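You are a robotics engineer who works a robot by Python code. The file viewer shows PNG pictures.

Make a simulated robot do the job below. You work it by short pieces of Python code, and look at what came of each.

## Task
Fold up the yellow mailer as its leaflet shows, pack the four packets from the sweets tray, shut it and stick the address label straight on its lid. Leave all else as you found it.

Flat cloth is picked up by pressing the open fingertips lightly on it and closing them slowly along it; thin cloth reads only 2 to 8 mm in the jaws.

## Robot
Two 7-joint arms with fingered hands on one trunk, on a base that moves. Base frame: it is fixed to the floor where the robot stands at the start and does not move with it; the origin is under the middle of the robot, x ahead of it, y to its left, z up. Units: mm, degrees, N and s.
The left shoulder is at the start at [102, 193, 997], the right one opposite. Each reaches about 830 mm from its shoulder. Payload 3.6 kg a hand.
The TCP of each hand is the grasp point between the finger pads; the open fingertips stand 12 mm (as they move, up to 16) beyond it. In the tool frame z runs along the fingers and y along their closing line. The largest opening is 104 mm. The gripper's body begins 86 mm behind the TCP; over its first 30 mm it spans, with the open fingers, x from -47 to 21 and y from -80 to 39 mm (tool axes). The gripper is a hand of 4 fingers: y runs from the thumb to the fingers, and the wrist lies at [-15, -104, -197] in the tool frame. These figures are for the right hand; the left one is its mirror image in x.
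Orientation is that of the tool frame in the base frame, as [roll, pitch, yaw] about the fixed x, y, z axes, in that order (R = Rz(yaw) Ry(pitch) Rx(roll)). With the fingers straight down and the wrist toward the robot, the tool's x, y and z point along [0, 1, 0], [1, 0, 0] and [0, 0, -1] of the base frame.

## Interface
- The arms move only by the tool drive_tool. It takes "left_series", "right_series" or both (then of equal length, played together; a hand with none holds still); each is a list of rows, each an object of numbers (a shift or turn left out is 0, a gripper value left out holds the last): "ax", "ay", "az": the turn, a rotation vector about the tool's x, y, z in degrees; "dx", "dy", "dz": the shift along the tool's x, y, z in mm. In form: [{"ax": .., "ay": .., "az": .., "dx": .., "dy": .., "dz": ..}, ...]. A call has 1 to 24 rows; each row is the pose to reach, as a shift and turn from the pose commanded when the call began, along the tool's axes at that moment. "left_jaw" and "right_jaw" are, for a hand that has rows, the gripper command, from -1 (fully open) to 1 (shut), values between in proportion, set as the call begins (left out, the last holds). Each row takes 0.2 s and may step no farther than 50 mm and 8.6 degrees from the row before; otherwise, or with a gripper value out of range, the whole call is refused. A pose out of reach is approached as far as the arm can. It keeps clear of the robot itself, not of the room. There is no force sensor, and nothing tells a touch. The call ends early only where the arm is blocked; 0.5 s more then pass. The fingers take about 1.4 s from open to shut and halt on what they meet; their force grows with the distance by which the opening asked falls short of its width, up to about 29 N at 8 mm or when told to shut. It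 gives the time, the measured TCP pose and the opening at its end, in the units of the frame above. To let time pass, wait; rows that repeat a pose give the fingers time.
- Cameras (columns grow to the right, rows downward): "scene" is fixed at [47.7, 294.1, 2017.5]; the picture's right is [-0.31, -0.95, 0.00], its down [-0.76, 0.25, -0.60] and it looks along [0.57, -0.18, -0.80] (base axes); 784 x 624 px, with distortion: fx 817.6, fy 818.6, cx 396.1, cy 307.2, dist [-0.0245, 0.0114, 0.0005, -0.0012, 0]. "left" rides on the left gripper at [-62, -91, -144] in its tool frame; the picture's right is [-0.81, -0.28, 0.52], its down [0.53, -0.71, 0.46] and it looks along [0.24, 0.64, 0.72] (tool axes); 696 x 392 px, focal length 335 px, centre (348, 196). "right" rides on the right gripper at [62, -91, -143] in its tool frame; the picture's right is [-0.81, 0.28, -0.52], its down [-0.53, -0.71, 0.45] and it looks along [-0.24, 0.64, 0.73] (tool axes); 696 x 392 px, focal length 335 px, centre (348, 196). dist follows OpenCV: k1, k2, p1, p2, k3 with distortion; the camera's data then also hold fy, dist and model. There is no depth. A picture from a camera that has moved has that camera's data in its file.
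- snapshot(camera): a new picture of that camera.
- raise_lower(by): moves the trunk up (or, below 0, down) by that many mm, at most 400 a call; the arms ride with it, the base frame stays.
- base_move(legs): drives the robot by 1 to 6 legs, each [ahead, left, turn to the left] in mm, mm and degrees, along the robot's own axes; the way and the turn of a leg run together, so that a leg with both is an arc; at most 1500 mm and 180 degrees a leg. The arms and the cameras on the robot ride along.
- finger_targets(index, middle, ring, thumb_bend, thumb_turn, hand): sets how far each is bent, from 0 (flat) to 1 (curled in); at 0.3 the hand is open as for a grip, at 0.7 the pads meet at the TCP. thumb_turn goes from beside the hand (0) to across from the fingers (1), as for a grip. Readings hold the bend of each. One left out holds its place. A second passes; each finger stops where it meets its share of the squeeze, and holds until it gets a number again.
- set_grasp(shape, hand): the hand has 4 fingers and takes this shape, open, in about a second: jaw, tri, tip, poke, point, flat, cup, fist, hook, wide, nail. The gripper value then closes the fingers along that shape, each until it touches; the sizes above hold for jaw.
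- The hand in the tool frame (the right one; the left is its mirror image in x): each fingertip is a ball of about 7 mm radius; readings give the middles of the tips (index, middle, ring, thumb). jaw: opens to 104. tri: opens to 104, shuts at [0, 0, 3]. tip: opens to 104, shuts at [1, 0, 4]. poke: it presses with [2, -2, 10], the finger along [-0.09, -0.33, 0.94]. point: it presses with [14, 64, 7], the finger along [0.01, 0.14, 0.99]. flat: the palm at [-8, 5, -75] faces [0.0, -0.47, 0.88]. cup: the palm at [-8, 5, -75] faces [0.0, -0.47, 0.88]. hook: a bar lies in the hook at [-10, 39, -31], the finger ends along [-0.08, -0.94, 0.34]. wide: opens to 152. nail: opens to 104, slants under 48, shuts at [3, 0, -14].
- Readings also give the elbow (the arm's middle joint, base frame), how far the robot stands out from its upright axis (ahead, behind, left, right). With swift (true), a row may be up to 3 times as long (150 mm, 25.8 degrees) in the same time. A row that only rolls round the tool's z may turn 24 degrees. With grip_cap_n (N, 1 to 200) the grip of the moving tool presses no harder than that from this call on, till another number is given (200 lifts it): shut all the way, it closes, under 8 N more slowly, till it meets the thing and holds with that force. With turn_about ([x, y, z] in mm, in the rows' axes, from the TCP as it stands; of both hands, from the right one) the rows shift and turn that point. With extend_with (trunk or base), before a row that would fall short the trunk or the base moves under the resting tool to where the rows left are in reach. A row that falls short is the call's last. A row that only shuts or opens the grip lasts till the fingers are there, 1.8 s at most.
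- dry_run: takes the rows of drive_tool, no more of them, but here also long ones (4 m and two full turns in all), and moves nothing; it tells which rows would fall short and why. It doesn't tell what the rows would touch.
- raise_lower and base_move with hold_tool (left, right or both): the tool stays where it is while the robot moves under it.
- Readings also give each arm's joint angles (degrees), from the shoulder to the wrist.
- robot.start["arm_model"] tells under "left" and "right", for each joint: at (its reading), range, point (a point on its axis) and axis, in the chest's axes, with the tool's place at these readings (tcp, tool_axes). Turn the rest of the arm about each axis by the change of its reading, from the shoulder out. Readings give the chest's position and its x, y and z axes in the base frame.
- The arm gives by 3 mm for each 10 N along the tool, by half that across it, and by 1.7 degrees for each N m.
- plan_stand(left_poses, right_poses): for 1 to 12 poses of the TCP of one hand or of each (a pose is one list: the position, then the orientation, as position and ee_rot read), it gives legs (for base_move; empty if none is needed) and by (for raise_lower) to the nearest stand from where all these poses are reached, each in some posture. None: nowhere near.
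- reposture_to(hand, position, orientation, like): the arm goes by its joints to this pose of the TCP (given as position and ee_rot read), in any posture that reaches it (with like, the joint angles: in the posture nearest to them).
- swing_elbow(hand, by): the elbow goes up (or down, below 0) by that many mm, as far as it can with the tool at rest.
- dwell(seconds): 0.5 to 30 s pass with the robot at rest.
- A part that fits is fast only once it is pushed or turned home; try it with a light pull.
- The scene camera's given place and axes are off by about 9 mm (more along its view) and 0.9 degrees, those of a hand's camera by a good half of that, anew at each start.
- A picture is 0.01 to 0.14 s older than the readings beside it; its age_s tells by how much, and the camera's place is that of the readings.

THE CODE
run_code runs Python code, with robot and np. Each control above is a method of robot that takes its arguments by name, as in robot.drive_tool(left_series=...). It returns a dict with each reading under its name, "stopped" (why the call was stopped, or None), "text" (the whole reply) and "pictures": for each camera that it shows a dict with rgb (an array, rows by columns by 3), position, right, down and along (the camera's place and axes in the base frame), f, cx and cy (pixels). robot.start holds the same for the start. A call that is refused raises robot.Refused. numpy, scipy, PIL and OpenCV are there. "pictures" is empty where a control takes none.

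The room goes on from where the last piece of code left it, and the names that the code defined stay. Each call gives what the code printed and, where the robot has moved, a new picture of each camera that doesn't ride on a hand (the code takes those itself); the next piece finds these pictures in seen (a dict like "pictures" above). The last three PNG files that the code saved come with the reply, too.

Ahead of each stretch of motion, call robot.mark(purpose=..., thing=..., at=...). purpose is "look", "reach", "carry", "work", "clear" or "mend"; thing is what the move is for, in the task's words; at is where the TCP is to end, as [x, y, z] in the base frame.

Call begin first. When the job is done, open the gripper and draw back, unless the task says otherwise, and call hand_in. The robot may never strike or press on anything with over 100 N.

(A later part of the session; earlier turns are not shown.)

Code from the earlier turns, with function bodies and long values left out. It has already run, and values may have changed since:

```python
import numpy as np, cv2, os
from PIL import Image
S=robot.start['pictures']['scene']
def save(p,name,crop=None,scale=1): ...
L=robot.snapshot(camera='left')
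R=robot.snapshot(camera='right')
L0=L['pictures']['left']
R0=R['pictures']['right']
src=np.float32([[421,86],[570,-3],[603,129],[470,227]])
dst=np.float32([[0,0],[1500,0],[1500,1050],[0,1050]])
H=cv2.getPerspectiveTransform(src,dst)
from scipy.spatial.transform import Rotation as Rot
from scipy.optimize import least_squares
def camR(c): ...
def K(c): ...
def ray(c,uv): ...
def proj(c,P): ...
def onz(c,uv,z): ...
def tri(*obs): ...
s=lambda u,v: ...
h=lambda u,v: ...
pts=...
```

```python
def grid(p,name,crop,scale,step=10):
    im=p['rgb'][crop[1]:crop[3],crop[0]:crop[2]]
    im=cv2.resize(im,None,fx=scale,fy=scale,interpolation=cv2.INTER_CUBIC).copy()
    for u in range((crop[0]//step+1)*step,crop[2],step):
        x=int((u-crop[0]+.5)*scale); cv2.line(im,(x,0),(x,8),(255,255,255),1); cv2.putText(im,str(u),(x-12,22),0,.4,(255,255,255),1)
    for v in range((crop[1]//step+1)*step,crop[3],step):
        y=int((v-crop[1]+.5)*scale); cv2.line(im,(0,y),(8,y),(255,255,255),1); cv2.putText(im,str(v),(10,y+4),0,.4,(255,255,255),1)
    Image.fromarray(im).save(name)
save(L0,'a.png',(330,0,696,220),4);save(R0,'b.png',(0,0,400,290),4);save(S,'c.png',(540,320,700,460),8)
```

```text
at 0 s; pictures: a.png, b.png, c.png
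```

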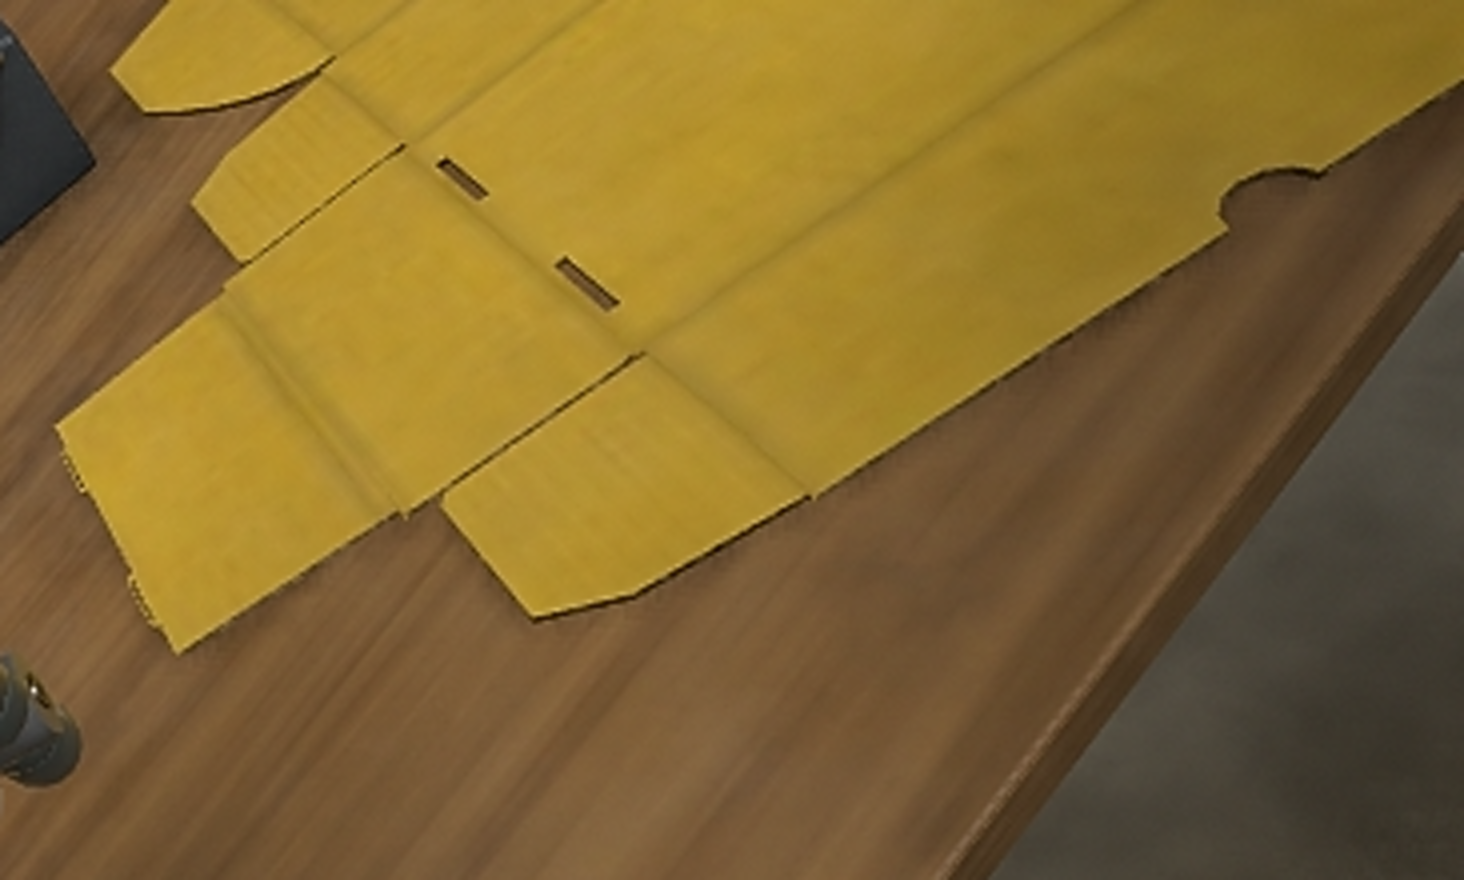

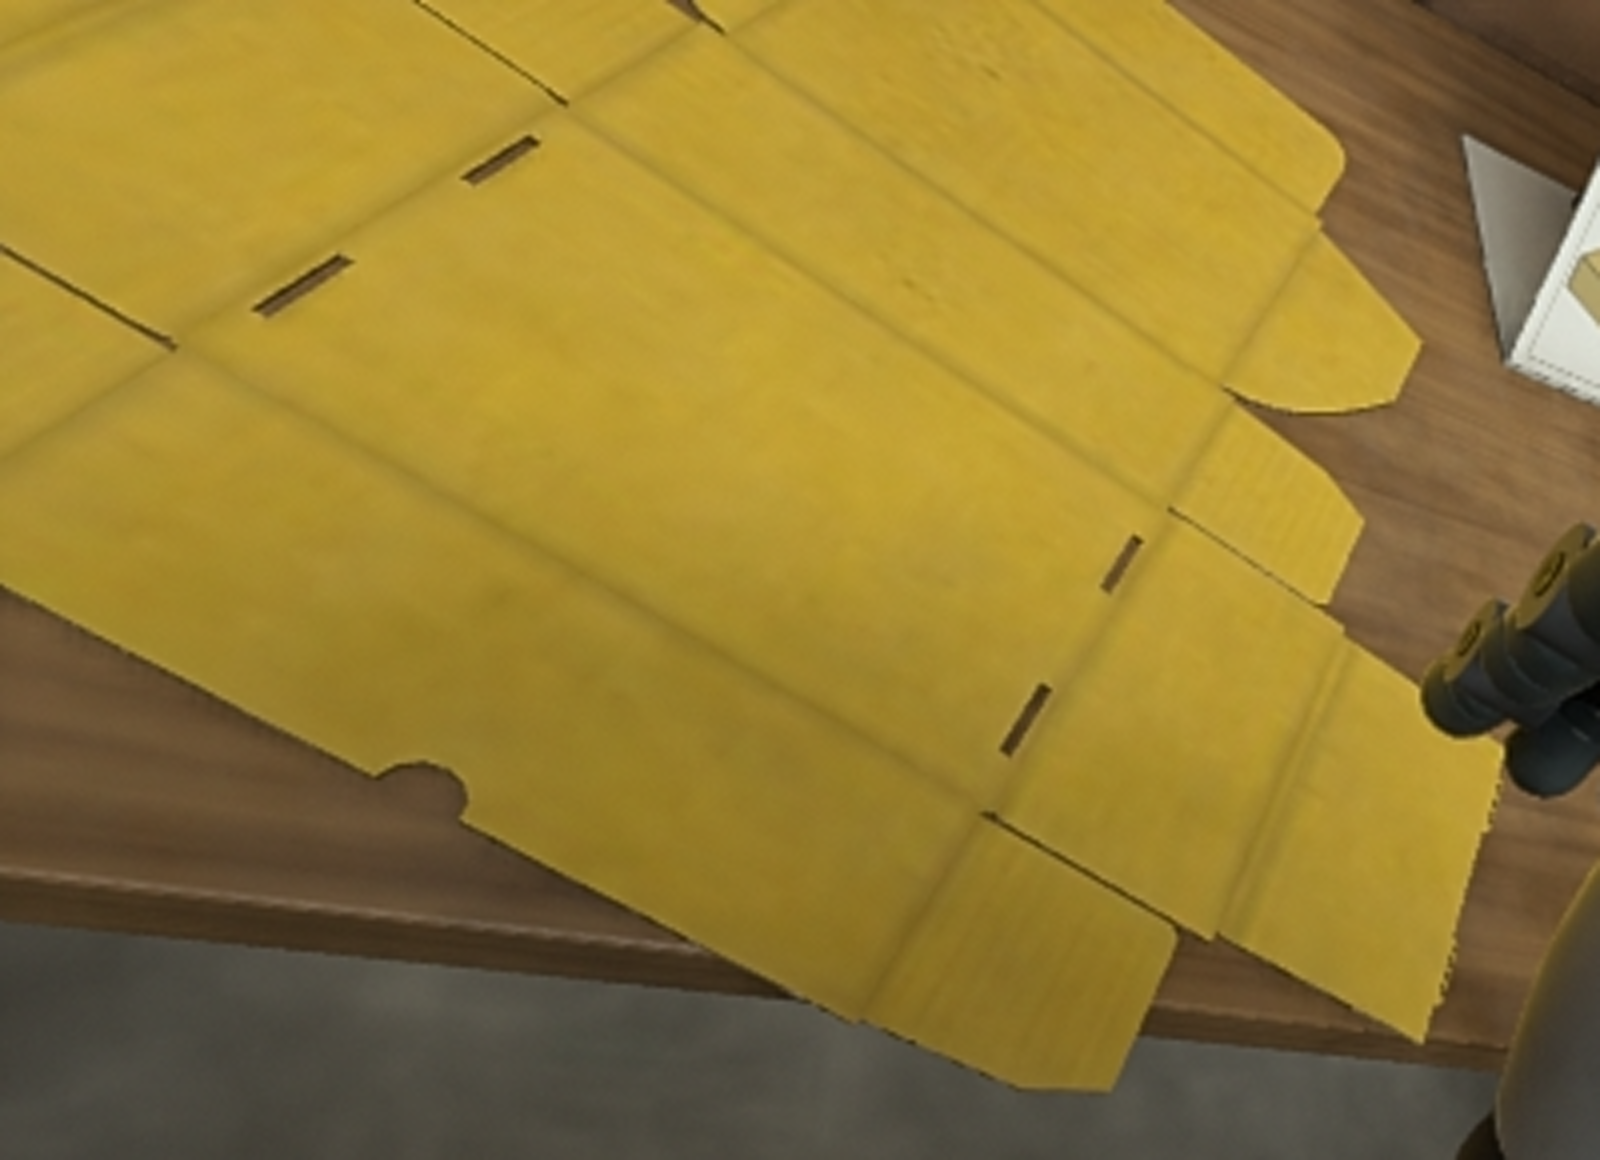

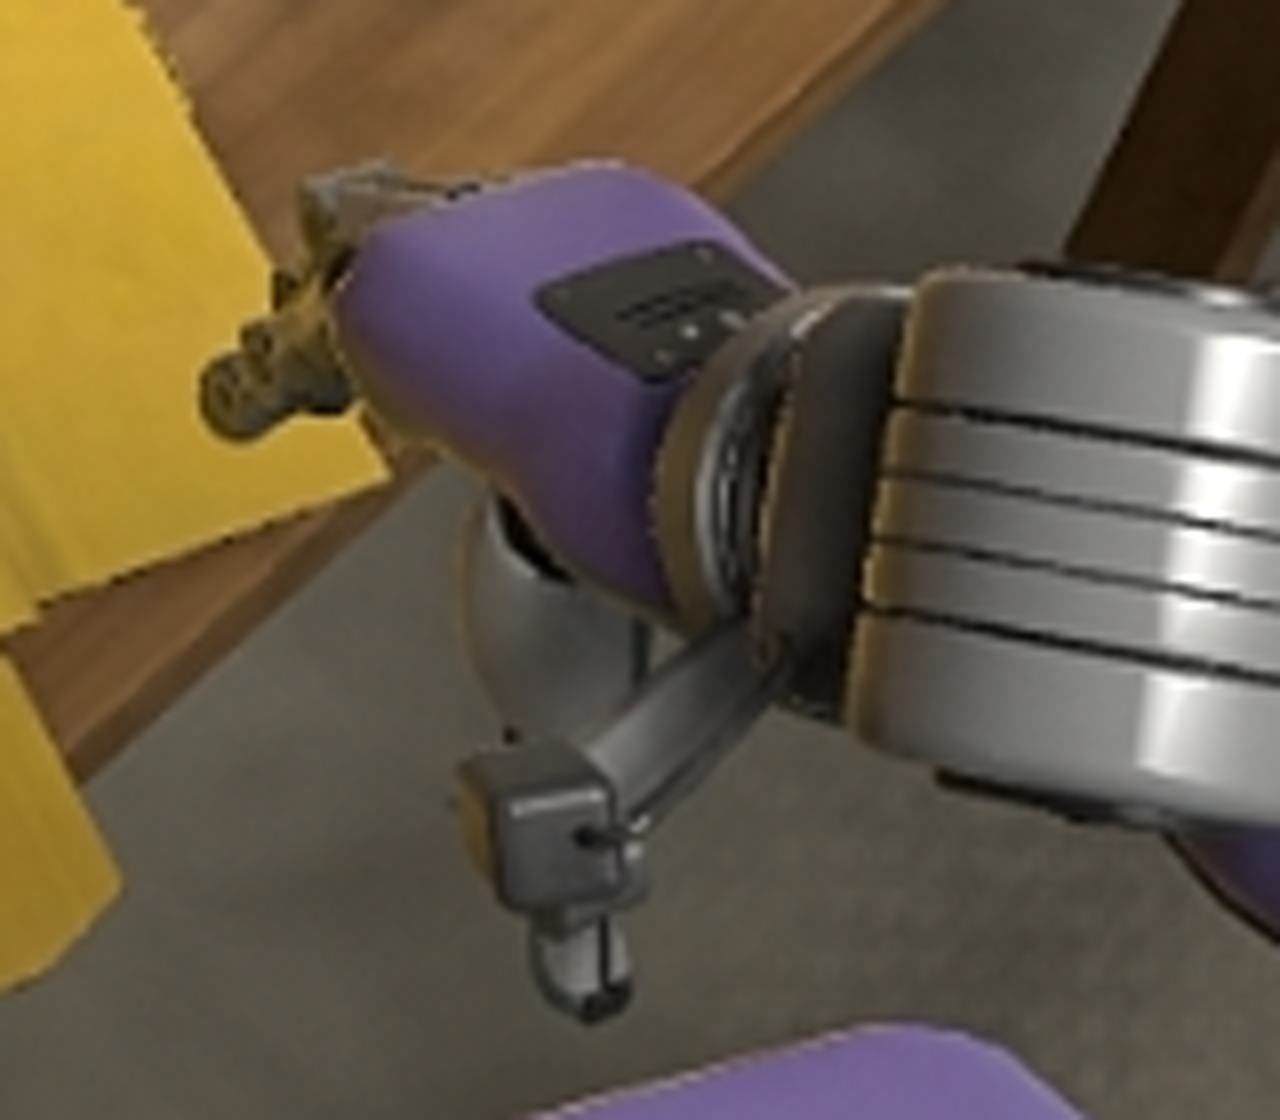

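```python
l=lambda u,v:(330+(u+.5)/4-.5,(v+.5)/4-.5)
r=lambda u,v:((u+.5)/4-.5,(v+.5)/4-.5)
# name: (flat?, obs)
OB={
'slotLF':(1,{'S':s(541,941),'L':l(587,283),'R':r(303,286)}),
'slotLB':(1,{'S':s(482,772),'L':l(463,178),'R':r(500,160)}),
'slotRB':(1,{'S':s(996,618),'R':r(1122,564)}),
'slotRF':(1,{'S':s(1071,775),'R':r(1026,720)}),
'cLB':(1,{'S':s(445,702),'L':l(404,146),'R':r(567,102)}),
'cLF':(1,{'S':s(559,1028),'L':l(642,354),'R':r(176,347)}),
'cRB':(1,{'S':s(972,546),'R':r(1169,509)}),
'cRF':(1,{'S':s(1118,851),'R':r(984,814)}),
'lidL':(0,{'S':s(412,549),'L':l(335,58),'R':r(724,32)}),
'lidR':(0,{'S':s(889,411),'R':r(1224,388)}),
'flapLF':(0,{'S':s(143,1140),'L':l(178,654)}),
'flapLB':(0,{'S':s(62,830),'L':l(55,427)}),
'flapRF':(0,{'S':s(1474,719),'R':r(1423,1043)}),
'sideLF':(0,{'S':s(358,1090),'L':l(405,519)}),
'sideLB':(0,{'S':s(259,760),'L':l(224,286)}),
'sideRF':(0,{'S':s(1298,792),'R':r(1213,940)}),
'sideRB':(0,{'S':s(1147,495),'R':r(1343,626)}),
'notchL':(0,{'S':s(889,1118),'L':l(1229,231),'R':r(376,778)}),
'notchR':(0,{'S':s(940,1100),'L':l(1325,171),'R':r(461,822)}),
'earLF':(0,{'S':s(428,1222),'L':l(535,617)}),
'earLB':(0,{'S':s(244,634),'L':l(191,203)}),
'earRF':(0,{'S':s(1340,921),'R':r(1112,1090)}),
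'earRB':(0,{'S':s(1072,397),'R':r(1364,521)}),
'wingL1':(0,{'S':s(190,387),'L':l(110,71)}),
'wingL2':(0,{'S':s(218,475),'L':l(146,111)}),
'wingR1':(0,{'S':s(939,184),'R':r(1422,343)}),
'wingR2':(0,{'S':s(981,265),'R':r(1394,402)}),
'lidRtop':(0,{'S':s(776,173),'R':r(1320,218)}),
'frontL':(0,{'S':s(624,1202),'L':l(815,499)}),
'frontR':(0,{'S':s(1188,1019),'R':r(857,1023)}),
'leafBL':(1,{'S':s(1000,110),'R':r(1508,366)}),
'leafBk':(1,{'S':(404.5,178),'R':r(1464,135)}),
'lab1':(2,{'S':(150+310/8-.5,240+355/8-.5),'L':(260+224/10-.5,283/10-.5)}),
'lab2':(2,{'S':(150+641/8-.5,240+261/8-.5),'L':(260+525/10-.5,16/10-.5)}),
'lab3':(2,{'S':(150+769/8-.5,240+647/8-.5),'L':(260+692/10-.5,223/10-.5)}),
'lab4':(2,{'S':(150+425/8-.5,240+757/8-.5),'L':(260+343/10-.5,524/10-.5)}),
}
def pert(c,p):
    c=dict(c); M=camR(c); 
    u,_,vt=np.linalg.svd(M); M=u@vt
    c['position']=np.array(c['position'])+M.T@p[:3]
    M=Rot.from_rotvec(np.radians(p[3:6])).as_matrix()@M
    c['right'],c['down'],c['along']=M; return c
C0={'S':S,'L':L0,'R':R0}
names=list(OB)
def Rof(e): return Rot.from_euler('xyz',e,degrees=True).as_matrix()
st=robot.start
def tipsW(rd,hand): return np.array(rd[hand+'_position'])+np.array(rd[hand+'_fingertips'])@Rof(rd[hand+'_ee_rot']).T
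print(proj(L0,tipsW(st,'left'))*2, proj(R0,tipsW(st,'right'))*2, (proj(S,tipsW(st,'right'))-[540,320])*8,proj(S,tipsW(st,'left')))
def res(x):
    C={k:pert(C0[k],x[6*i:6*i+6]) for i,k in enumerate('SLR')}
    z0=x[18];P=x[19:].reshape(-1,3);o=[]
    o+=list(x[:6]/[5,5,9,.6,.6,.6])+list(x[6:12]/[3,3,4,.35,.35,.35])+list(x[12:18]/[3,3,4,.35,.35,.35])
    for n,p in zip(names,P):
        f,ob=OB[n]
        for k,uv in ob.items(): o+=list((proj(C[k],p)[0]-uv)/.4)
        if f==1:o.append((p[2]-z0)/.7)
        if f==0:o.append((p[2]-z0)/10)
    return np.array(o)
x0=np.r_[np.zeros(18),790,np.concatenate([onz(S,OB[n][1]['S'],790) for n in names])]
sol=least_squares(res,x0)
x=sol.x;print(sol.cost,x[:18].reshape(3,6),x[18]);cov=np.linalg.inv(sol.jac.T@sol.jac);print(np.sqrt(np.diag(cov))[:22])
PT=dict(zip(names,x[19:].reshape(-1,3)))
for n in names:print(n,PT[n])
```

```text
[[663.  362.1]
 [624.4 389. ]
 [573.4 408.1]
 [766.6 750.5]] [[729.  362.6]
 [770.2 390.5]
 [815.7 413.6]
 [618.9 756.5]] [[ 212.2  461.8]
 [ 296.8  433.5]
 [ 386.1  400.5]
 [ 539.1 1013.8]] [[269.7 548.9]
 [257.  552.2]
 [242.7 554. ]
 [284.8 638.4]]
19.10972591438478 [[ 1.  -1.5  7.   0.6  0.1  0.1]
 [-3.3 -0.3  0.6 -0.   0.4  0.1]
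 [ 0.4  3.1  0.1  0.5 -0.5  0.4]] 787.090565753192
[4.  4.2 7.4 0.2 0.2 0.2 2.4 2.5 2.9 0.2 0.2 0.2 2.5 2.3 3.  0.2 0.2 0.2 4.6 4.1 2.8 4.6]
slotLF [673.2 165.9 787.4]
slotLB [758.4 168.1 787.5]
slotRB [765.  -70.8 787.1]
slotRF [679.7 -73.1 787.1]
cLB [798.6 173.6 787.1]
cLF [633.9 169.7 786.5]
cRB [804.5 -74.2 787.1]
cRF [639.3 -78.4 787.2]
lidL [880.7 167.  787.4]
lidR [889.1 -65.1 785.1]
flapLF [637.5 342.3 786.5]
flapLB [786.2 346.1 787.3]
flapRF [ 652.4 -251.6  786.7]
sideLF [633.2 255.2 784.4]
sideLB [793.9 258.5 787.9]
sideRF [ 643.7 -164.5  785.7]
sideRB [ 805.1 -159.3  788.8]
notchL [555.7  54.7 785.9]
notchR [555.6  32.3 787.1]
earLF [569.1 242.4 786.4]
earLB [859.1 249.7 787.3]
earRF [ 581.  -156.2  783. ]
earRB [ 867.6 -147.4  788.9]
wingL1 [999.5 242.9 788.6]
wingL2 [946.9 241.3 787.6]
wingR1 [1009.3 -133.6  788.2]
wingR2 [ 956.  -135.3  786.9]
lidRtop [1037.   -58.1  791.9]
frontL [554.4 166.1 783.8]
frontR [563.1 -80.3 776.3]
leafBL [1046.  -180.3  786.8]
leafBk [1216.4  -98.3  787.2]
lab1 [1012.9  373.8  862.1]
lab2 [1017.3  298.1  861.4]
lab3 [905.6 291.9 859.2]
lab4 [898.4 368.3 860.9]
at 0 s; pictures: none, as the robot has not moved
```

```python
CC={k:pert(C0[k],x[6*i:6*i+6]) for i,k in enumerate('SLR')}
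def ov(c,P,crop,scale,rad=7):
    im=cv2.resize(c['rgb'][crop[1]:crop[3],crop[0]:crop[2]],None,fx=scale,fy=scale,interpolation=cv2.INTER_CUBIC)
    im=(255*(im/255.)**.6).astype(np.uint8).copy()
    for p in np.atleast_2d(P):
        uv=proj(c,p)[0]; d=(p-c['position'])@c['along']
        q=((uv-crop[:2]+.5)*scale).astype(int)
        cv2.circle(im,tuple(q),max(2,int(rad*c['f']/d*scale)),(255,0,0),1)
    return im
a=np.hstack([ov(CC['L'],tipsW(st,'left'),np.array([270,150,370,230]),7),ov(CC['R'],tipsW(st,'right'),np.array([340,140,440,220]),7)])
b=np.hstack([ov(CC['L'],tipsW(st,'left'),np.array([340,312,440,392]),7),ov(CC['R'],tipsW(st,'right'),np.array([260,312,360,392]),7)])
Image.fromarray(np.vstack([a,b])).save('a.png')
Image.fromarray(np.hstack([ov(CC['S'],tipsW(st,'right'),np.array([550,340,650,460]),8),ov(CC['S'],tipsW(st,'left'),np.array([210,504,310,624]),8)])).save('b.png')
```

```text
at 0 s; pictures: a.png, b.png
```

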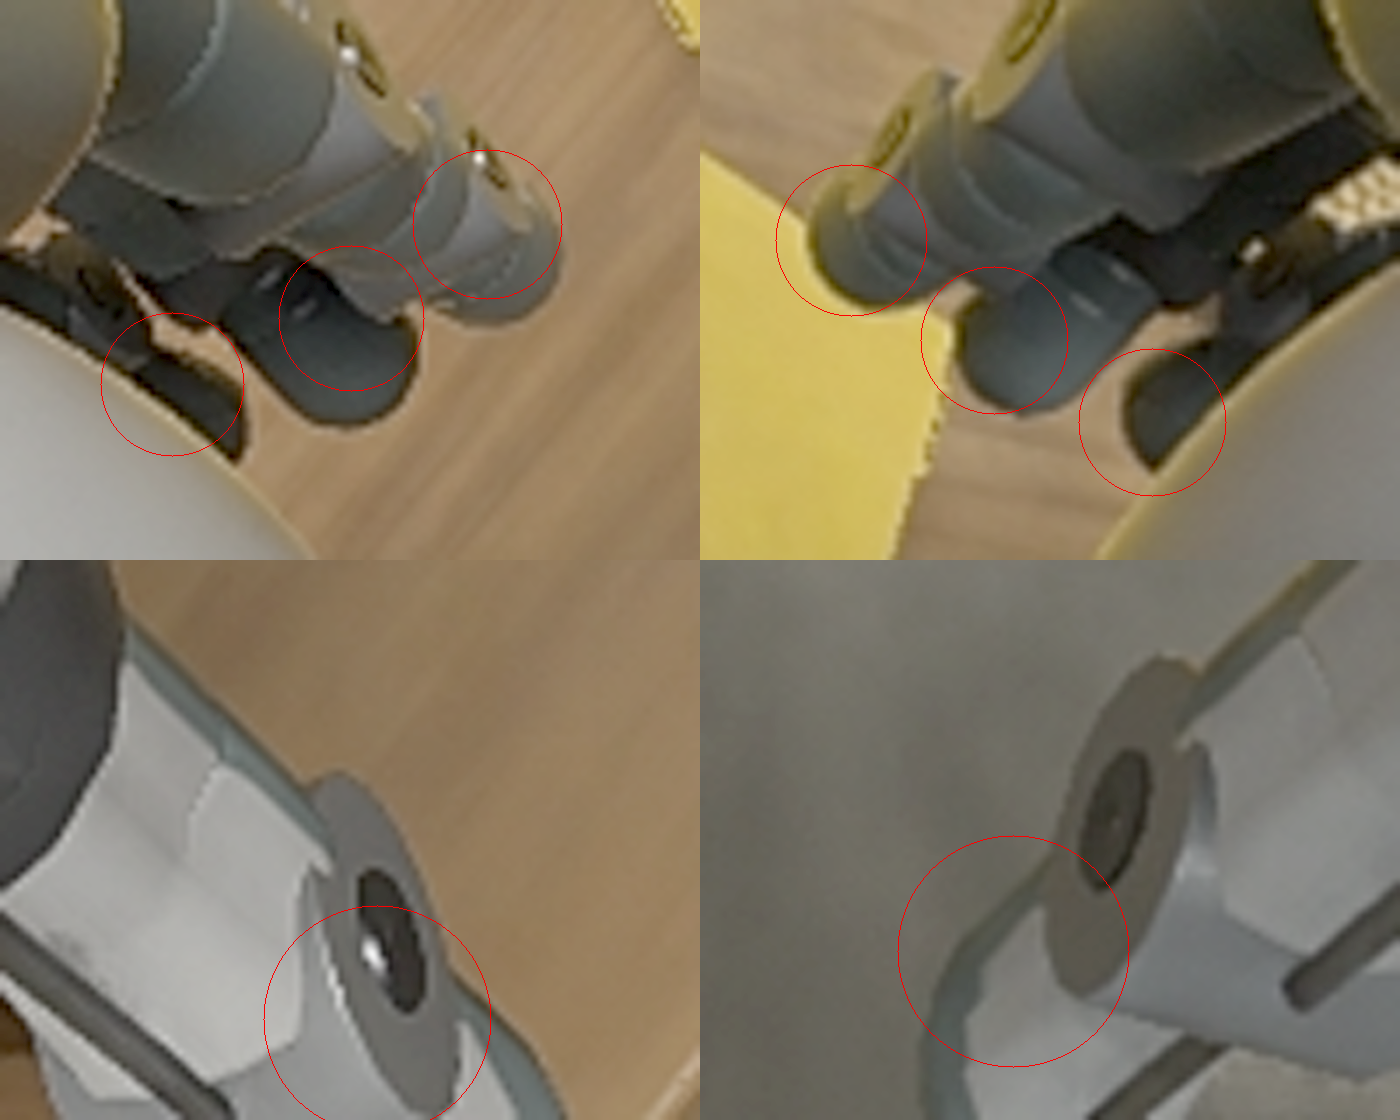

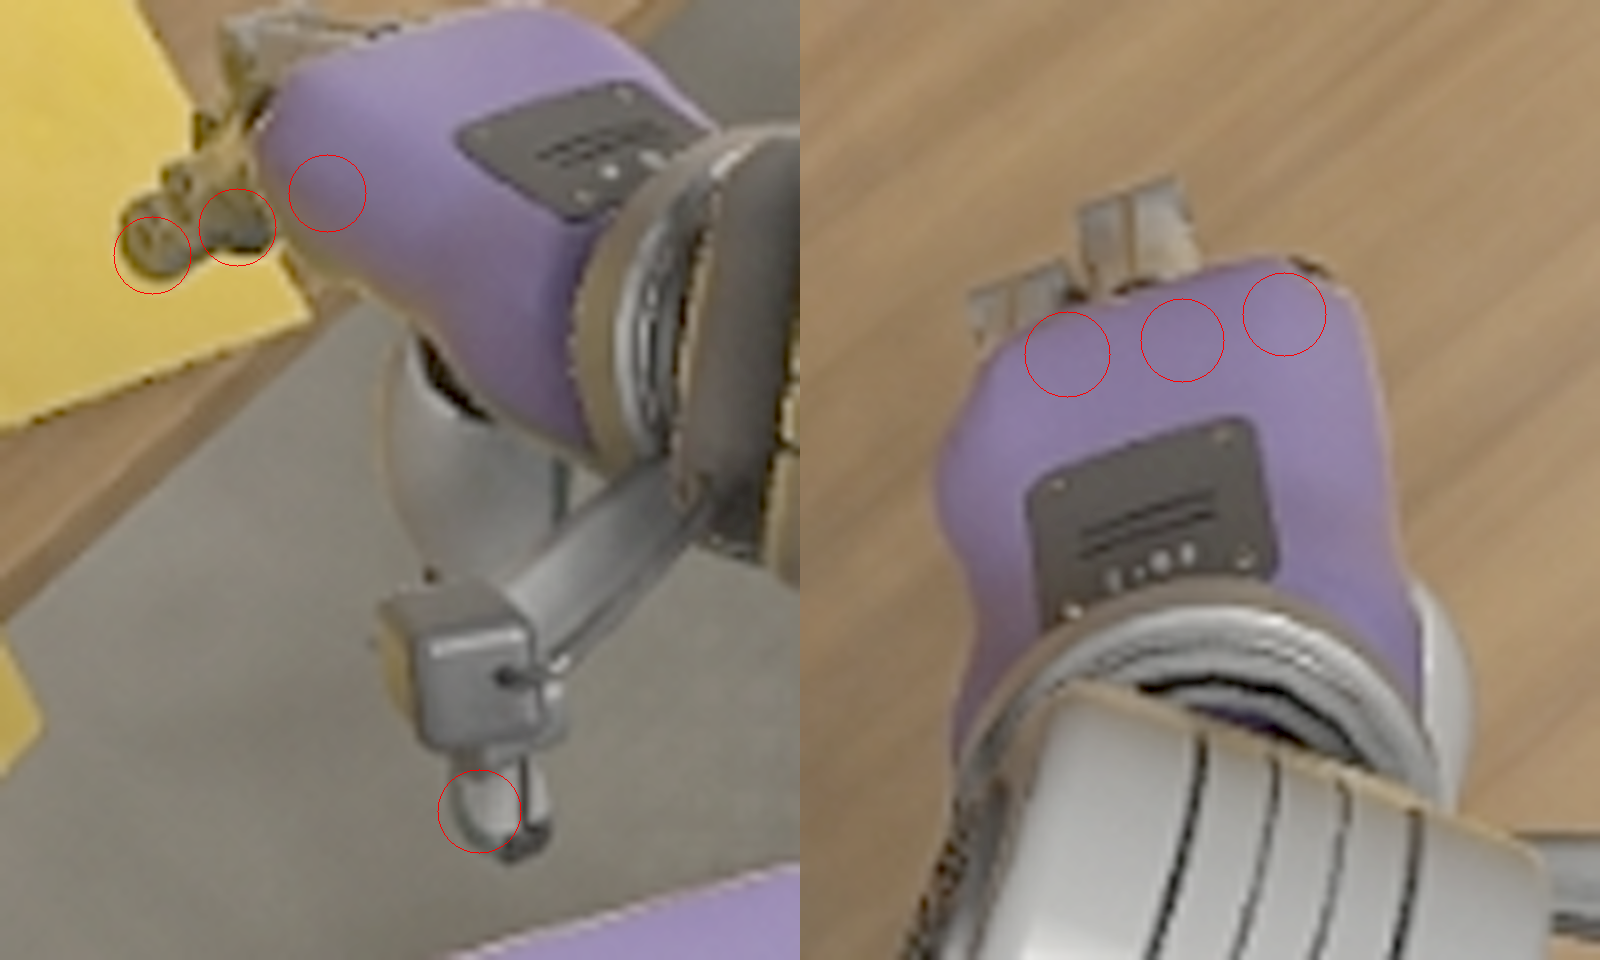

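```python
nomR=np.array([[6,58.3,3],[-11,59,4],[-28,59.5,0.3]]);nomL=nomR*[-1,1,1]
WL=np.array(st['left_position'])+nomL@Rof(st['left_ee_rot']).T;WR=np.array(st['right_position'])+nomR@Rof(st['right_ee_rot']).T
known=[('L',WL[i],np.array(u)/7+[269.5,149.5],1.5) for i,u in enumerate([(487,252),(345,355),(175,425)])]+[('R',WR[i],np.array(u)/7+[339.5,139.5],1.5) for i,u in enumerate([(182,235),(330,342),(495,410)])]+[('S',WR[0],np.array([158,238])/8+[549.5,339.5],1.)]
def res2(x):
    C={k:pert(C0[k],x[6*i:6*i+6]) for i,k in enumerate('SLR')}
    return np.r_[res(x),np.concatenate([(proj(C[k],P)[0]-uv)/sg for k,P,uv,sg in known])]
sol=least_squares(res2,x);x=sol.x;print(sol.cost,np.round(x[:18].reshape(3,6),2).tolist(),x[18]);cov=np.linalg.inv(sol.jac.T@sol.jac);print(np.sqrt(np.diag(cov))[:22])
PT=dict(zip(names,x[19:].reshape(-1,3)))
for n in names:print(n,PT[n])
PE={'scene':x[:6].copy(),'left':x[6:12].copy(),'right':x[12:18].copy()}
CC={k:pert(C0[k],x[6*i:6*i+6]) for i,k in enumerate('SLR')}
def ortho(c,z,xr,yr,sc,step=50):
    xs=np.arange(xr[1],xr[0],-1/sc);ys=np.arange(yr[1],yr[0],-1/sc)
    X,Y=np.meshgrid(xs,ys,indexing='ij');P=np.c_[X.ravel(),Y.ravel(),np.full(X.size,z)]
    q=(P-c['position'])@camR(c).T;n=q[:,:2]/q[:,2:];d=c.get('dist',np.zeros(5));r2=(n**2).sum(1)
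    k=1+d[0]*r2+d[1]*r2**2
    u=n[:,0]*k+2*d[2]*n[:,0]*n[:,1]+d[3]*(r2+2*n[:,0]**2);v=n[:,1]*k+d[2]*(r2+2*n[:,1]**2)+2*d[3]*n[:,0]*n[:,1]
    u=u*c['f']+c['cx'];v=v*c.get('fy',c['f'])+c['cy'];u[q[:,2]<0]=-10
    im=cv2.remap(c['rgb'],u.reshape(X.shape).astype('f4'),v.reshape(X.shape).astype('f4'),cv2.INTER_CUBIC)
    for g in range(int(xr[0]//step+1)*step,int(xr[1]),step):
        y=int((xr[1]-g)*sc);cv2.putText(im,str(g),(2,y+4),0,.45,(255,255,255),1)
        for g2 in range(int(yr[0]//step+1)*step,int(yr[1]),step): cv2.drawMarker(im,(int((yr[1]-g2)*sc),y),(0,255,255),0,5)
    for g in range(int(yr[0]//step+1)*step,int(yr[1]),step):
        cv2.putText(im,str(g),(int((yr[1]-g)*sc)-14,14),0,.45,(255,255,255),1)
    return im
Image.fromarray(ortho(CC['S'],x[18],(300,1350),(-750,750),1.05)).save('a.png')
```

```text
23.117775045069337 [[2.27, -0.88, 17.9, 0.62, 0.13, -0.24], [-3.54, -3.29, 1.47, -0.03, 0.44, -0.2], [-2.78, 2.95, 0.85, 0.49, -0.55, 0.15]] 790.403939567041
[3.7 3.9 3.9 0.2 0.2 0.2 1.1 1.  2.3 0.2 0.2 0.1 0.9 0.8 2.2 0.2 0.2 0.1 3.4 3.  0.9 3.3]
slotLF [671.3 165.5 790.7]
slotLB [755.6 167.3 790.8]
slotRB [760.6 -68.9 790.4]
slotRF [676.3 -70.7 790.4]
cLB [795.3 172.7 790.4]
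cLF [632.5 169.4 789.8]
cRB [799.6 -72.4 790.4]
cRF [636.3 -75.8 790.5]
lidL [876.5 165.8 790.7]
lidR [883.5 -63.7 788.2]
flapLF [636.6 340.2 790.8]
flapLB [783.9 343.4 791.2]
flapRF [ 648.3 -246.7  789.9]
sideLF [631.9 254.1 788.3]
sideLB [791.1 256.6 791.4]
sideRF [ 640.1 -160.7  789.3]
sideRB [ 799.9 -156.4  791.8]
notchL [554.6  56.  789.1]
notchR [554.3  33.9 790.2]
earLF [568.4 241.7 790.5]
earLB [855.7 247.7 790.7]
earRF [ 578.1 -152.2  786.9]
earRB [ 861.7 -144.9  792. ]
wingL1 [994.8 240.3 791.7]
wingL2 [942.7 238.9 790.8]
wingR1 [1001.9 -131.9  791.3]
wingR2 [ 949.2 -133.4  790.1]
lidRtop [1029.7  -57.4  795.1]
frontL [553.6 166.3 787.6]
frontR [561.1 -77.4 779.6]
leafBL [1037.7 -178.1  790.1]
leafBk [1206.8  -97.9  790.6]
lab1 [1008.5  369.6  864.9]
lab2 [1012.6  294.6  864. ]
lab3 [901.9 289.  862. ]
lab4 [895.1 364.7 864. ]
at 0 s; pictures: a.png
```

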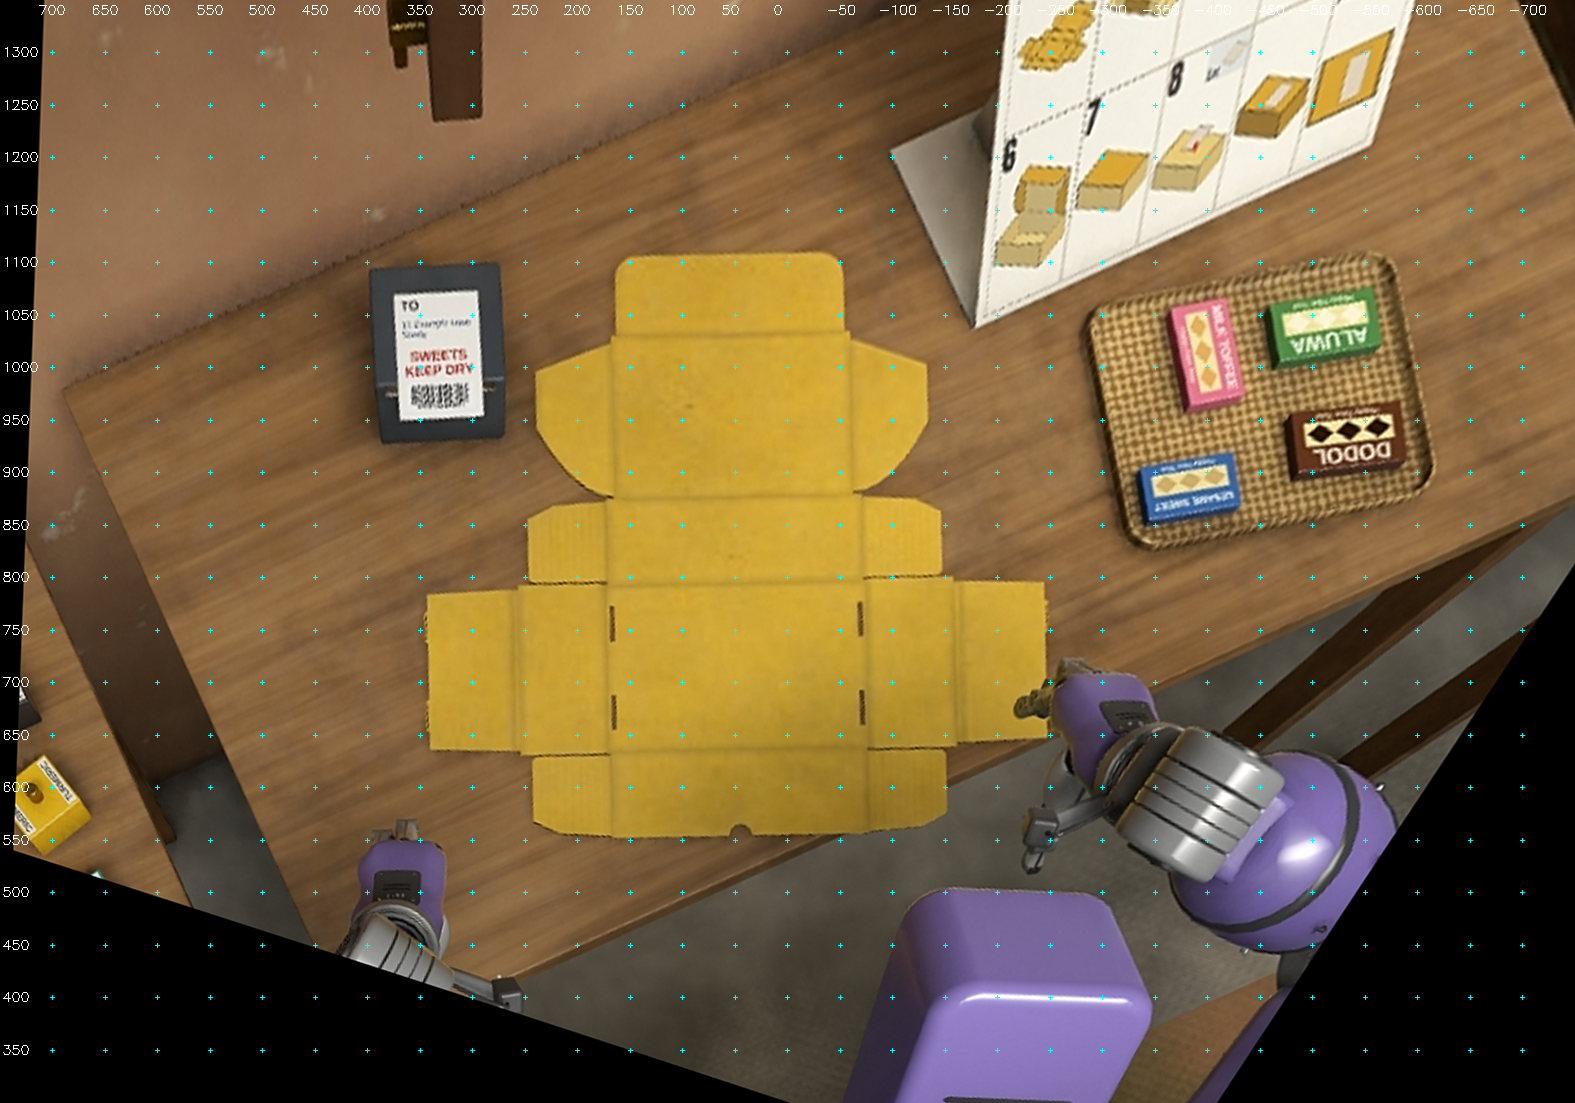

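```python
Z0=790.4
c0=np.mean([PT[k] for k in('slotLF','slotLB','slotRF','slotRB')],0);d=(PT['slotLF']+PT['slotLB']-PT['slotRF']-PT['slotRB']);yaw0=np.degrees(np.arctan2(-d[0],d[1]))
print(c0,yaw0)
def Rz(a): return Rot.from_euler('z',a,degrees=True).as_matrix()
def tob(P): return (np.array(P)-c0)@Rz(yaw0)
for n in names[:30]:
    o=OB[n][1]; print(n,[ (k,tob(onz(CC[k],o[k],Z0))[:2].round(1).tolist()) for k in o])
# creases / outline from scene and right camera
for n,uv in dict(tuckL=(303,190),tuckfar1=(330,166),tuckfar2=(675,74),tuckR=(727,92),tuckrootL=(333,289),lidtopL=(324,294),wingrootL=(326,312),wingrootR=(784,182),creaseLidMid=(650,482),creaseBackMid=(710,623),creaseFrontMid=(840,938),creaseTuckMid=(550,235),sideLmid=(498,865),sideRmid=(1045,695),spineL1=(312,920),spineL2=(297,925),spineR1=(1226,645),spineR2=(1241,640),wingLcr=(372,430),wingRcr=(835,295),earLcr=(590,1110),earRcr=(1150,935),earLFin=(389,1092),earLFch=(497,1230),earLBin=(283,745),earLBch=(296,596),earLBroot=(398,562)).items(): print(n,tob(onz(CC['S'],s(*uv),Z0))[:2])
E=[onz(CC['R'],r(*uv),Z0-2) for uv in[(0,868),(350,903),(670,938),(1160,992),(1490,1028)]]+[onz(CC['L'],l(*uv),Z0-2) for uv in[(945,876),(1100,668),(1300,410),(1460,205)]]+[onz(CC['S'],s(*uv),Z0-2) for uv in[(840,1278),(1080,1058),(1320,848)]]
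E=np.array(E);print(E);pf=np.polyfit(E[:,1],E[:,0],1);print(pf,np.degrees(np.arctan(-pf[0])))
AM=robot.start['arm_model']
def FK(hand,q,ch):
    m=AM[hand];R=np.eye(3);t=np.zeros(3);pts=[]
    for i in range(7):
        p=np.array(m['point'][i]);a=np.array(m['axis'][i]);a=a/np.linalg.norm(a)
        pts.append(R@p+t)
        Ri=Rot.from_rotvec(a*np.radians(q[i]-m['at'][i])).as_matrix()
        t=R@(p-Ri@p)+t;R=R@Ri
    cp,cR=ch
    return cR@(R@np.array(m['tcp'])+t)+cp, cR@R@np.array(m['tool_axes']).T, np.array(pts)@cR.T+cp
def chest(rd): return np.array(rd['chest position']),np.array(rd['chest axes']).T
for hd in('left','right'): print(FK(hd,st[hd+'_joint angles'],chest(st)))
```

```text
[716.   48.3 790.6] 1.2144124636753497
slotLF [('S', [-41.7, 118.3]), ('L', [-41.4, 117.8]), ('R', [-42.3, 118.2])]
slotLB [('S', [42.9, 117.9]), ('L', [43.0, 117.7]), ('R', [42.2, 118.5])]
slotRB [('S', [42.3, -118.2]), ('R', [42.0, -118.1])]
slotRF [('S', [-41.8, -118.4]), ('R', [-42.4, -118.1])]
cLB [('S', [81.5, 122.9]), ('L', [81.6, 122.6]), ('R', [82.7, 122.8])]
cLF [('S', [-81.5, 123.2]), ('L', [-81.6, 123.2]), ('R', [-81.1, 122.4])]
cRB [('S', [81.2, -122.5]), ('R', [81.0, -122.4])]
cRF [('S', [-82.1, -122.7]), ('R', [-82.3, -122.2])]
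lidL [('S', [162.8, 114.1]), ('L', [163.1, 114.0]), ('R', [164.2, 114.3])]
lidR [('S', [163.4, -114.5]), ('R', [162.8, -115.8])]
flapLF [('S', [-73.1, 293.8]), ('L', [-72.7, 293.3])]
flapLB [('S', [74.7, 293.3]), ('L', [75.3, 293.9])]
flapRF [('S', [-74.1, -293.3]), ('R', [-74.2, -293.3])]
sideLF [('S', [-80.6, 207.4]), ('L', [-81.6, 207.8])]
sideLB [('S', [80.2, 206.2]), ('L', [81.2, 206.9])]
sideRF [('S', [-81.5, -206.1]), ('R', [-80.5, -207.5])]
sideRB [('S', [80.7, -207.6]), ('R', [80.7, -206.3])]
notchL [('S', [-162.3, 11.1]), ('L', [-161.7, 12.0]), ('R', [-161.8, 10.7])]
notchR [('S', [-161.9, -10.9]), ('L', [-162.2, -10.9]), ('R', [-161.9, -11.0])]
earLF [('S', [-143.3, 196.6]), ('L', [-143.3, 196.4])]
earLB [('S', [144.1, 196.3]), ('L', [144.5, 196.3])]
earRF [('S', [-142.8, -196.4]), ('R', [-144.0, -196.7])]
earRB [('S', [142.8, -197.1]), ('R', [143.4, -196.5])]
wingL1 [('S', [283.9, 186.0]), ('L', [285.5, 185.8])]
wingL2 [('S', [231.0, 186.0]), ('L', [231.3, 185.4])]
wingR1 [('S', [282.7, -186.6]), ('R', [283.6, -186.5])]
wingR2 [('S', [229.2, -186.8]), ('R', [228.5, -186.2])]
lidRtop [('S', [315.6, -114.4]), ('R', [318.7, -111.9])]
frontL [('S', [-160.8, 121.8]), ('L', [-161.9, 122.3])]
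frontR [('S', [-162.4, -118.9]), ('R', [-161.5, -122.1])]
tuckL [381.7 105.5]
tuckfar1 [392.1  89.1]
tuckfar2 [393. -89.]
tuckR [ 373.1 -109.4]
tuckrootL [317.7 108.1]
lidtopL [316.2 112.9]
wingrootL [305.5 114.8]
wingrootR [ 308.9 -116.1]
creaseLidMid [162.1   2.1]
creaseBackMid [81.7  1.4]
creaseFrontMid [-81.3   1.6]
creaseTuckMid [315.    1.1]
sideLmid [ -2.1 124.6]
sideRmid [  -1.4 -123.3]
spineL1 [ -1.1 204.8]
spineL2 [ -1.3 211.3]
spineR1 [  -4.2 -207.9]
spineR2 [  -4.  -215.2]
wingLcr [232.1 113.1]
wingRcr [ 235.3 -114.9]
earLcr [-119.6  122.4]
earRcr [-122.5 -119.6]
earLFin [-85.6 195.9]
earLFch [-155.4  172.2]
earLBin [ 83.9 194.6]
earLBch [155.8 169.6]
earLBroot [158.2 122. ]
[[ 497.5   95.5  788.4]
 [ 524.5   39.5  788.4]
 [ 554.1  -23.8  788.4]
 [ 614.1 -152.4  788.4]
 [ 670.1 -272.   788.4]
 [ 446.3  206.7  788.4]
 [ 471.5  152.4  788.4]
 [ 502.4   82.8  788.4]
 [ 527.1   26.5  788.4]
 [ 497.7   96.2  788.4]
 [ 554.6  -26.4  788.4]
 [ 612.1 -158.   788.4]]
[ -0.5 541.9] 24.956393725479714
(array([407.2, 338.7, 970.1]), array([[-0.,  1., -0.],
       [ 1.,  0., -0.],
       [-0., -0., -1.]]), array([[ 101.8,  123.9,  996.8],
       [ 101.8,  191.9,  996.8],
       [ 103.1,  285.2,  989.7],
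       [ 127.5,  504.2,  992.8],
       [ 193.1,  471.9, 1056.1],
       [ 302.8,  353.9, 1167.4],
       [ 335.9,  353.8, 1123.4]]))
(array([ 496.9, -130.8, 1031.1]), array([[-0.,  1.,  0.],
       [ 1.,  0., -0.],
       [-0.,  0., -1.]]), array([[ 101.8, -125.3,  996.8],
       [ 101.8, -193.3,  996.8],
       [ 173.5, -252.5, 1007.8],
       [ 352.6, -372.6, 1053.3],
       [ 382.5, -306.3, 1117. ],
       [ 392.4, -145.5, 1228.3],
       [ 425.5, -145.6, 1184.3]]))
at 0 s; pictures: none, as the robot has not moved
```

```python
R00=np.array([[0,1,0],[1,0,0],[0,0,-1.]]).T
def HR(psi,p=0,roll=0):
    # psi: heading of tool y; p>0: fingers swing toward +y(tool); roll about tool y
    return Rz(psi)@R00@Rot.from_euler('x',-p,degrees=True).as_matrix()@Rot.from_euler('y',roll,degrees=True).as_matrix()
def fastFK(hand,q):
    m=AMn[hand];R=np.eye(3);t=np.zeros(3);pts=np.zeros((7,3));axs=np.zeros((7,3))
    for i in range(7):
        p=m['p'][i];a=m['a'][i];pts[i]=R@p+t;axs[i]=R@a
        th=np.radians(q[i]-m['at'][i]);Kx=m['K'][i];Ri=np.eye(3)+np.sin(th)*Kx+(1-np.cos(th))*Kx@Kx
        t=R@(p-Ri@p)+t;R=R@Ri
    return R@m['tcp']+t,R@m['T'],pts,axs
AMn={}
for hd in('left','right'):
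    m=AM[hd];a=np.array(m['axis']);a/=np.linalg.norm(a,axis=1)[:,None]
    AMn[hd]=dict(p=np.array(m['point']),a=a,at=np.array(m['at']),tcp=np.array(m['tcp']),T=np.array(m['tool_axes']).T,rg=np.array(m['range']),K=[np.array([[0,-v[2],v[1]],[v[2],0,-v[0]],[-v[1],v[0],0]]) for v in a])
def IK(hand,P,R,ch,q0,iters=80,center=0.03):
    cp,cR=ch;P=cR.T@(np.array(P)-cp);R=cR.T@R;q=np.array(q0,float);rg=AMn[hand]['rg'];mid=rg.mean(1);hw=(rg[:,1]-rg[:,0])/2
    for it in range(iters):
        p,Rc,pts,axs=fastFK(hand,q)
        e=np.r_[P-p,200*Rot.from_matrix(R@Rc.T).as_rotvec()]
        J=np.vstack([np.cross(axs,p-pts).T,200*axs.T])
        Jp=J.T@np.linalg.inv(J@J.T+100*np.eye(6))
        g=-((q-mid)/hw)**5*center*10*(it<iters-10)
        dq=Jp@e+(np.eye(7)-Jp@J)@g
        dq*=min(1,0.25/np.abs(dq).max())
        q=np.clip(q+np.degrees(dq),rg[:,0],rg[:,1])
    p,Rc,pts,axs=fastFK(hand,q)
    return q,np.linalg.norm(P-p)+np.degrees(Rot.from_matrix(R@Rc.T).magnitude()),pts@cR.T+cp
B=np.array([617,2,790.4])
def tipPose(tipw,R,tl): return np.array(tipw)-R@np.array(tl),R
FL=[0,106,-19]
key=[('right','press0',tipPose(c0+[-22,-62,0],HR(45),[0,0,10])),('right','press1',tipPose(B+[-22,-62,0],HR(45),[0,0,10])),
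('left','ins-80',tipPose(B+[145,105,10],HR(-80,10),FL)),('left','ins-90',tipPose(B+[145,105,10],HR(-90,10),FL)),('left','r60',tipPose(B+[120,105,55],HR(-105,10),FL)),('left','r115',tipPose(B+[60,105,65],HR(-105,10),FL)),
('left','press',tipPose(B+[10,50,0],HR(-45),[0,0,10])),
('right','front0',tipPose(B+[-150,-60,-10],HR(20),FL)),('right','front0b',tipPose(B+[-150,-60,-10],HR(50),FL)),('right','front1',tipPose(B+[-50,-60,70],HR(40),FL)),
('right','earB',tipPose(B+[90,-180,50],HR(90),[0,0,0])),
('right','pinchF',tipPose(B+[-81,-60,50],HR(0),[0,0,0])),
('right','flap0',tipPose(B+[0,-280,-10],HR(90),FL)),('right','flap1',tipPose(B+[0,-120,170],HR(90),FL)),('right','flap2',tipPose(B+[0,-122,30],HR(90),[0,0,0])),
('left','flap0',tipPose(B+[-30,280,10],HR(-90),FL)),('left','flap1',tipPose(B+[0,120,170],HR(-90),FL)),('left','flap2',tipPose(B+[0,122,30],HR(-90),[0,0,0]))]
cp,cR=chest(st)
for bx,dz in((60,0),(140,0),(200,0)):
    print('base',bx,dz)
    for hd,n,(P,R) in key:
        q,e,pts=IK(hd,P,R,(cp+[bx,0,dz],cR),st[hd+'_joint angles'])
        print(f'  {hd:5s} {n:8s} err {e:5.1f}',q.round(0),'elbow',pts[3].round(0),'wrist',pts[5].round(0))
```

```text
base 60 0
  right press0   err   0.0 [ 128.   30.  -89.   86.  -99.   54. -166.] elbow [ 447. -322.  996.] wrist [631. -98. 998.]
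  right press1   err   0.0 [ 126.   47.  -88.  115. -107.   58. -152.] elbow [ 397. -400.  991.] wrist [ 532. -144.  998.]
  left  ins-80   err  43.8 [-58. 147.  93.  30. 135. -79. -86.] elbow [438. 337. 967.] wrist [723. 382. 941.]
  left  ins-90   err 166.6 [ -58.  147.   98.    9.  130.  -92. -100.] elbow [438. 338. 972.] wrist [689. 481. 949.]
  left  r60      err 131.7 [ -53.  145.   95.   22.  131.  -97. -101.] elbow [434. 347. 992.] wrist [709. 438. 993.]
  left  r115     err  93.1 [ -53.  147.   93.   22.  133. -103. -102.] elbow [439. 337. 995.] wrist [716. 422. 995.]
  left  press    err   0.0 [-34. 140.  67. 107.  84. -41.  27.] elbow [ 409.  372. 1066.] wrist [564. 136. 998.]
  right front0   err 211.5 [ 113.   66.  -94.  144. -145.   92.  -94.] elbow [ 312. -465.  956.] wrist [ 392. -189.  922.]
  right front0b  err  94.2 [  97.   83.  -70.  144. -118.   55. -153.] elbow [ 222. -500.  972.] wrist [ 388. -264.  948.]
  right front1   err   0.0 [ 119.   67.  -70.  141. -104.   70. -144.] elbow [ 310. -469.  984.] wrist [ 415. -205. 1039.]
  right earB     err 155.1 [ 128.   15.  -54.   15.  -86.   96. -172.] elbow [ 470. -250. 1012.] wrist [ 756. -285. 1038.]
  right pinchF   err   0.0 [ 138.   38.  -91.  132. -118.   91.  -86.] elbow [ 422. -362. 1042.] wrist [ 432.  -73. 1038.]
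  right flap0    err 192.3 [ 118.   36.  -51.   14.  -87.  102. -172.] elbow [ 426. -359.  968.] wrist [ 677. -502.  950.]
  right flap1    err 100.4 [ 116.   36.  -33.   70.  -84.  113. -172.] elbow [ 424. -363.  968.] wrist [ 650. -321. 1144.]
  right flap2    err  91.1 [ 104.   34.  -44.   84.  -87.   93. -172.] elbow [ 417. -349.  903.] wrist [ 646. -217. 1023.]
  left  flap0    err   0.0 [108.  64. -61.  67. 115. -95. -87.] elbow [315. 462. 955.] wrist [602. 492. 979.]
  left  flap1    err   0.0 [-30. 128.  81.  75. 135. -86. -64.] elbow [ 363.  419. 1074.] wrist [ 632.  332. 1139.]
  left  flap2    err   0.0 [-40. 134.  76.  88. 129. -62. -58.] elbow [ 396.  396. 1038.] wrist [ 632.  228. 1018.]
base 140 0
  right press0   err   0.0 [ 128.   37.  -90.  108. -108.   57. -149.] elbow [ 507. -360.  998.] wrist [631. -98. 998.]
  right press1   err   0.0 [ 123.   52.  -85.  133. -114.   64. -140.] elbow [ 455. -423.  982.] wrist [ 532. -144.  998.]
  left  ins-80   err   0.0 [-51. 129.  78.  72. 140. -60. -77.] elbow [460. 417. 993.] wrist [735. 344. 939.]
  left  ins-90   err   0.0 [-55. 138.  84.  55. 140. -75. -87.] elbow [492. 379. 979.] wrist [777. 345. 939.]
  left  r60      err  17.0 [-53. 147.  89.  36. 137. -96. -98.] elbow [519. 337. 991.] wrist [808. 350. 985.]
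  left  r115     err   0.0 [-47. 132.  81.  68. 142. -84. -90.] elbow [ 473.  403. 1012.] wrist [753. 333. 994.]
  left  press    err   0.0 [-28. 135.  63. 126.  72. -43.  45.] elbow [ 465.  396. 1080.] wrist [564. 136. 998.]
  right front0   err 481.5 [  83.  147.  -98.  144. -159.   30. -132.] elbow [  65. -387. 1168.] wrist [ 249. -430.  948.]
  right front0b  err 325.1 [  62.  147.  -45.  144. -129.    2. -140.] elbow [ 158. -380. 1234.] wrist [ 388. -376. 1058.]
  right front1   err  95.2 [ 113.   76.  -60.  144. -102.   72. -136.] elbow [ 343. -490.  985.] wrist [ 474. -239. 1049.]
  right earB     err 103.2 [ 106.   36.  -39.   76.  -86.  100. -172.] elbow [ 495. -360.  916.] wrist [ 741. -275. 1043.]
  right pinchF   err  18.0 [ 143.   36.  -93.  144. -113.   96.  -70.] elbow [ 503. -352. 1065.] wrist [ 445.  -70. 1041.]
  right flap0    err 149.7 [  84.   54.  -20.   71.  -86.  107. -172.] elbow [ 399. -440.  884.] wrist [ 675. -484.  962.]
  right flap1    err  90.2 [ 102.   38.  -14.   95.  -79.  115. -172.] elbow [ 479. -379.  911.] wrist [ 646. -327. 1142.]
  right flap2    err  69.8 [  92.   41.  -36.  108.  -86.   94. -172.] elbow [ 456. -385.  872.] wrist [ 639. -219. 1022.]
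  left  flap0    err   0.0 [ 83.  79. -40.  89. 119. -90. -82.] elbow [313. 494. 957.] wrist [602. 492. 979.]
  left  flap1    err   0.0 [-20. 115.  74.  98. 136. -81. -56.] elbow [ 381.  462. 1074.] wrist [ 632.  332. 1139.]
  left  flap2    err   0.0 [-32. 124.  69. 110. 126. -55. -49.] elbow [ 432.  435. 1053.] wrist [ 632.  228. 1018.]
base 200 0
  right press0   err   0.0 [ 127.   41.  -88.  122. -114.   62. -139.] elbow [ 555. -378.  992.] wrist [631. -98. 998.]
  right press1   err  10.7 [ 121.   55.  -82.  144. -118.   69. -131.] elbow [ 504. -432.  975.] wrist [ 539. -145.  997.]
  left  ins-80   err   0.0 [ 87.  54. -41.  91. 106. -76. -56.] elbow [466. 434. 884.] wrist [735. 344. 939.]
  left  ins-90   err   0.0 [ 96.  49. -49.  78. 111. -84. -69.] elbow [499. 414. 897.] wrist [777. 345. 939.]
  left  r60      err   0.0 [-48. 132.  80.  68. 142. -83. -91.] elbow [ 533.  403. 1008.] wrist [813. 333. 984.]
  left  r115     err   0.0 [104.  55. -55.  88. 122. -91. -72.] elbow [489. 435. 933.] wrist [753. 333. 994.]
  left  press    err   0.0 [-25. 132.  61. 139.  63. -46.  58.] elbow [ 511.  407. 1087.] wrist [564. 136. 998.]
  right front0   err 413.3 [  68.  147. -143.  144. -164.    6. -172.] elbow [ 155. -378. 1203.] wrist [ 144. -357.  915.]
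  right front0b  err 339.4 [  64.  147.  -76.  144. -146.   -1. -153.] elbow [ 199. -387. 1220.] wrist [ 365. -427.  987.]
  right front1   err 217.5 [  98.  105.  -40.  144.  -89.   54. -144.] elbow [ 260. -500. 1047.] wrist [ 485. -322. 1087.]
  right earB     err  85.7 [  94.   40.  -29.   97.  -86.  102. -172.] elbow [ 521. -385.  880.] wrist [ 734. -276. 1043.]
  right pinchF   err  79.8 [ 148.   32.  -92.  144. -106.   99.  -56.] elbow [ 567. -332. 1092.] wrist [ 490.  -54. 1057.]
  right flap0    err 137.9 [  64.   55.    2.   89.  -86.  112. -172.] elbow [ 405. -449.  848.] wrist [ 668. -482.  963.]
  right flap1    err  88.3 [  95.   38.   -4.  109.  -71.  115. -172.] elbow [ 525. -384.  886.] wrist [ 646. -330. 1143.]
  right flap2    err  56.4 [  84.   44.  -28.  123.  -86.   95. -172.] elbow [ 486. -402.  852.] wrist [ 636. -221. 1021.]
  left  flap0    err   0.0 [ 11.  83.  30. 102. 121. -88. -81.] elbow [313. 503. 963.] wrist [602. 492. 979.]
  left  flap1    err   0.0 [-10. 107.  68. 112. 137. -79. -51.] elbow [ 395.  483. 1067.] wrist [ 632.  332. 1139.]
  left  flap2    err   0.0 [-25. 118.  63. 124. 122. -51. -42.] elbow [ 458.  456. 1060.] wrist [ 632.  228. 1018.]
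at 0 s; pictures: none, as the robot has not moved
```

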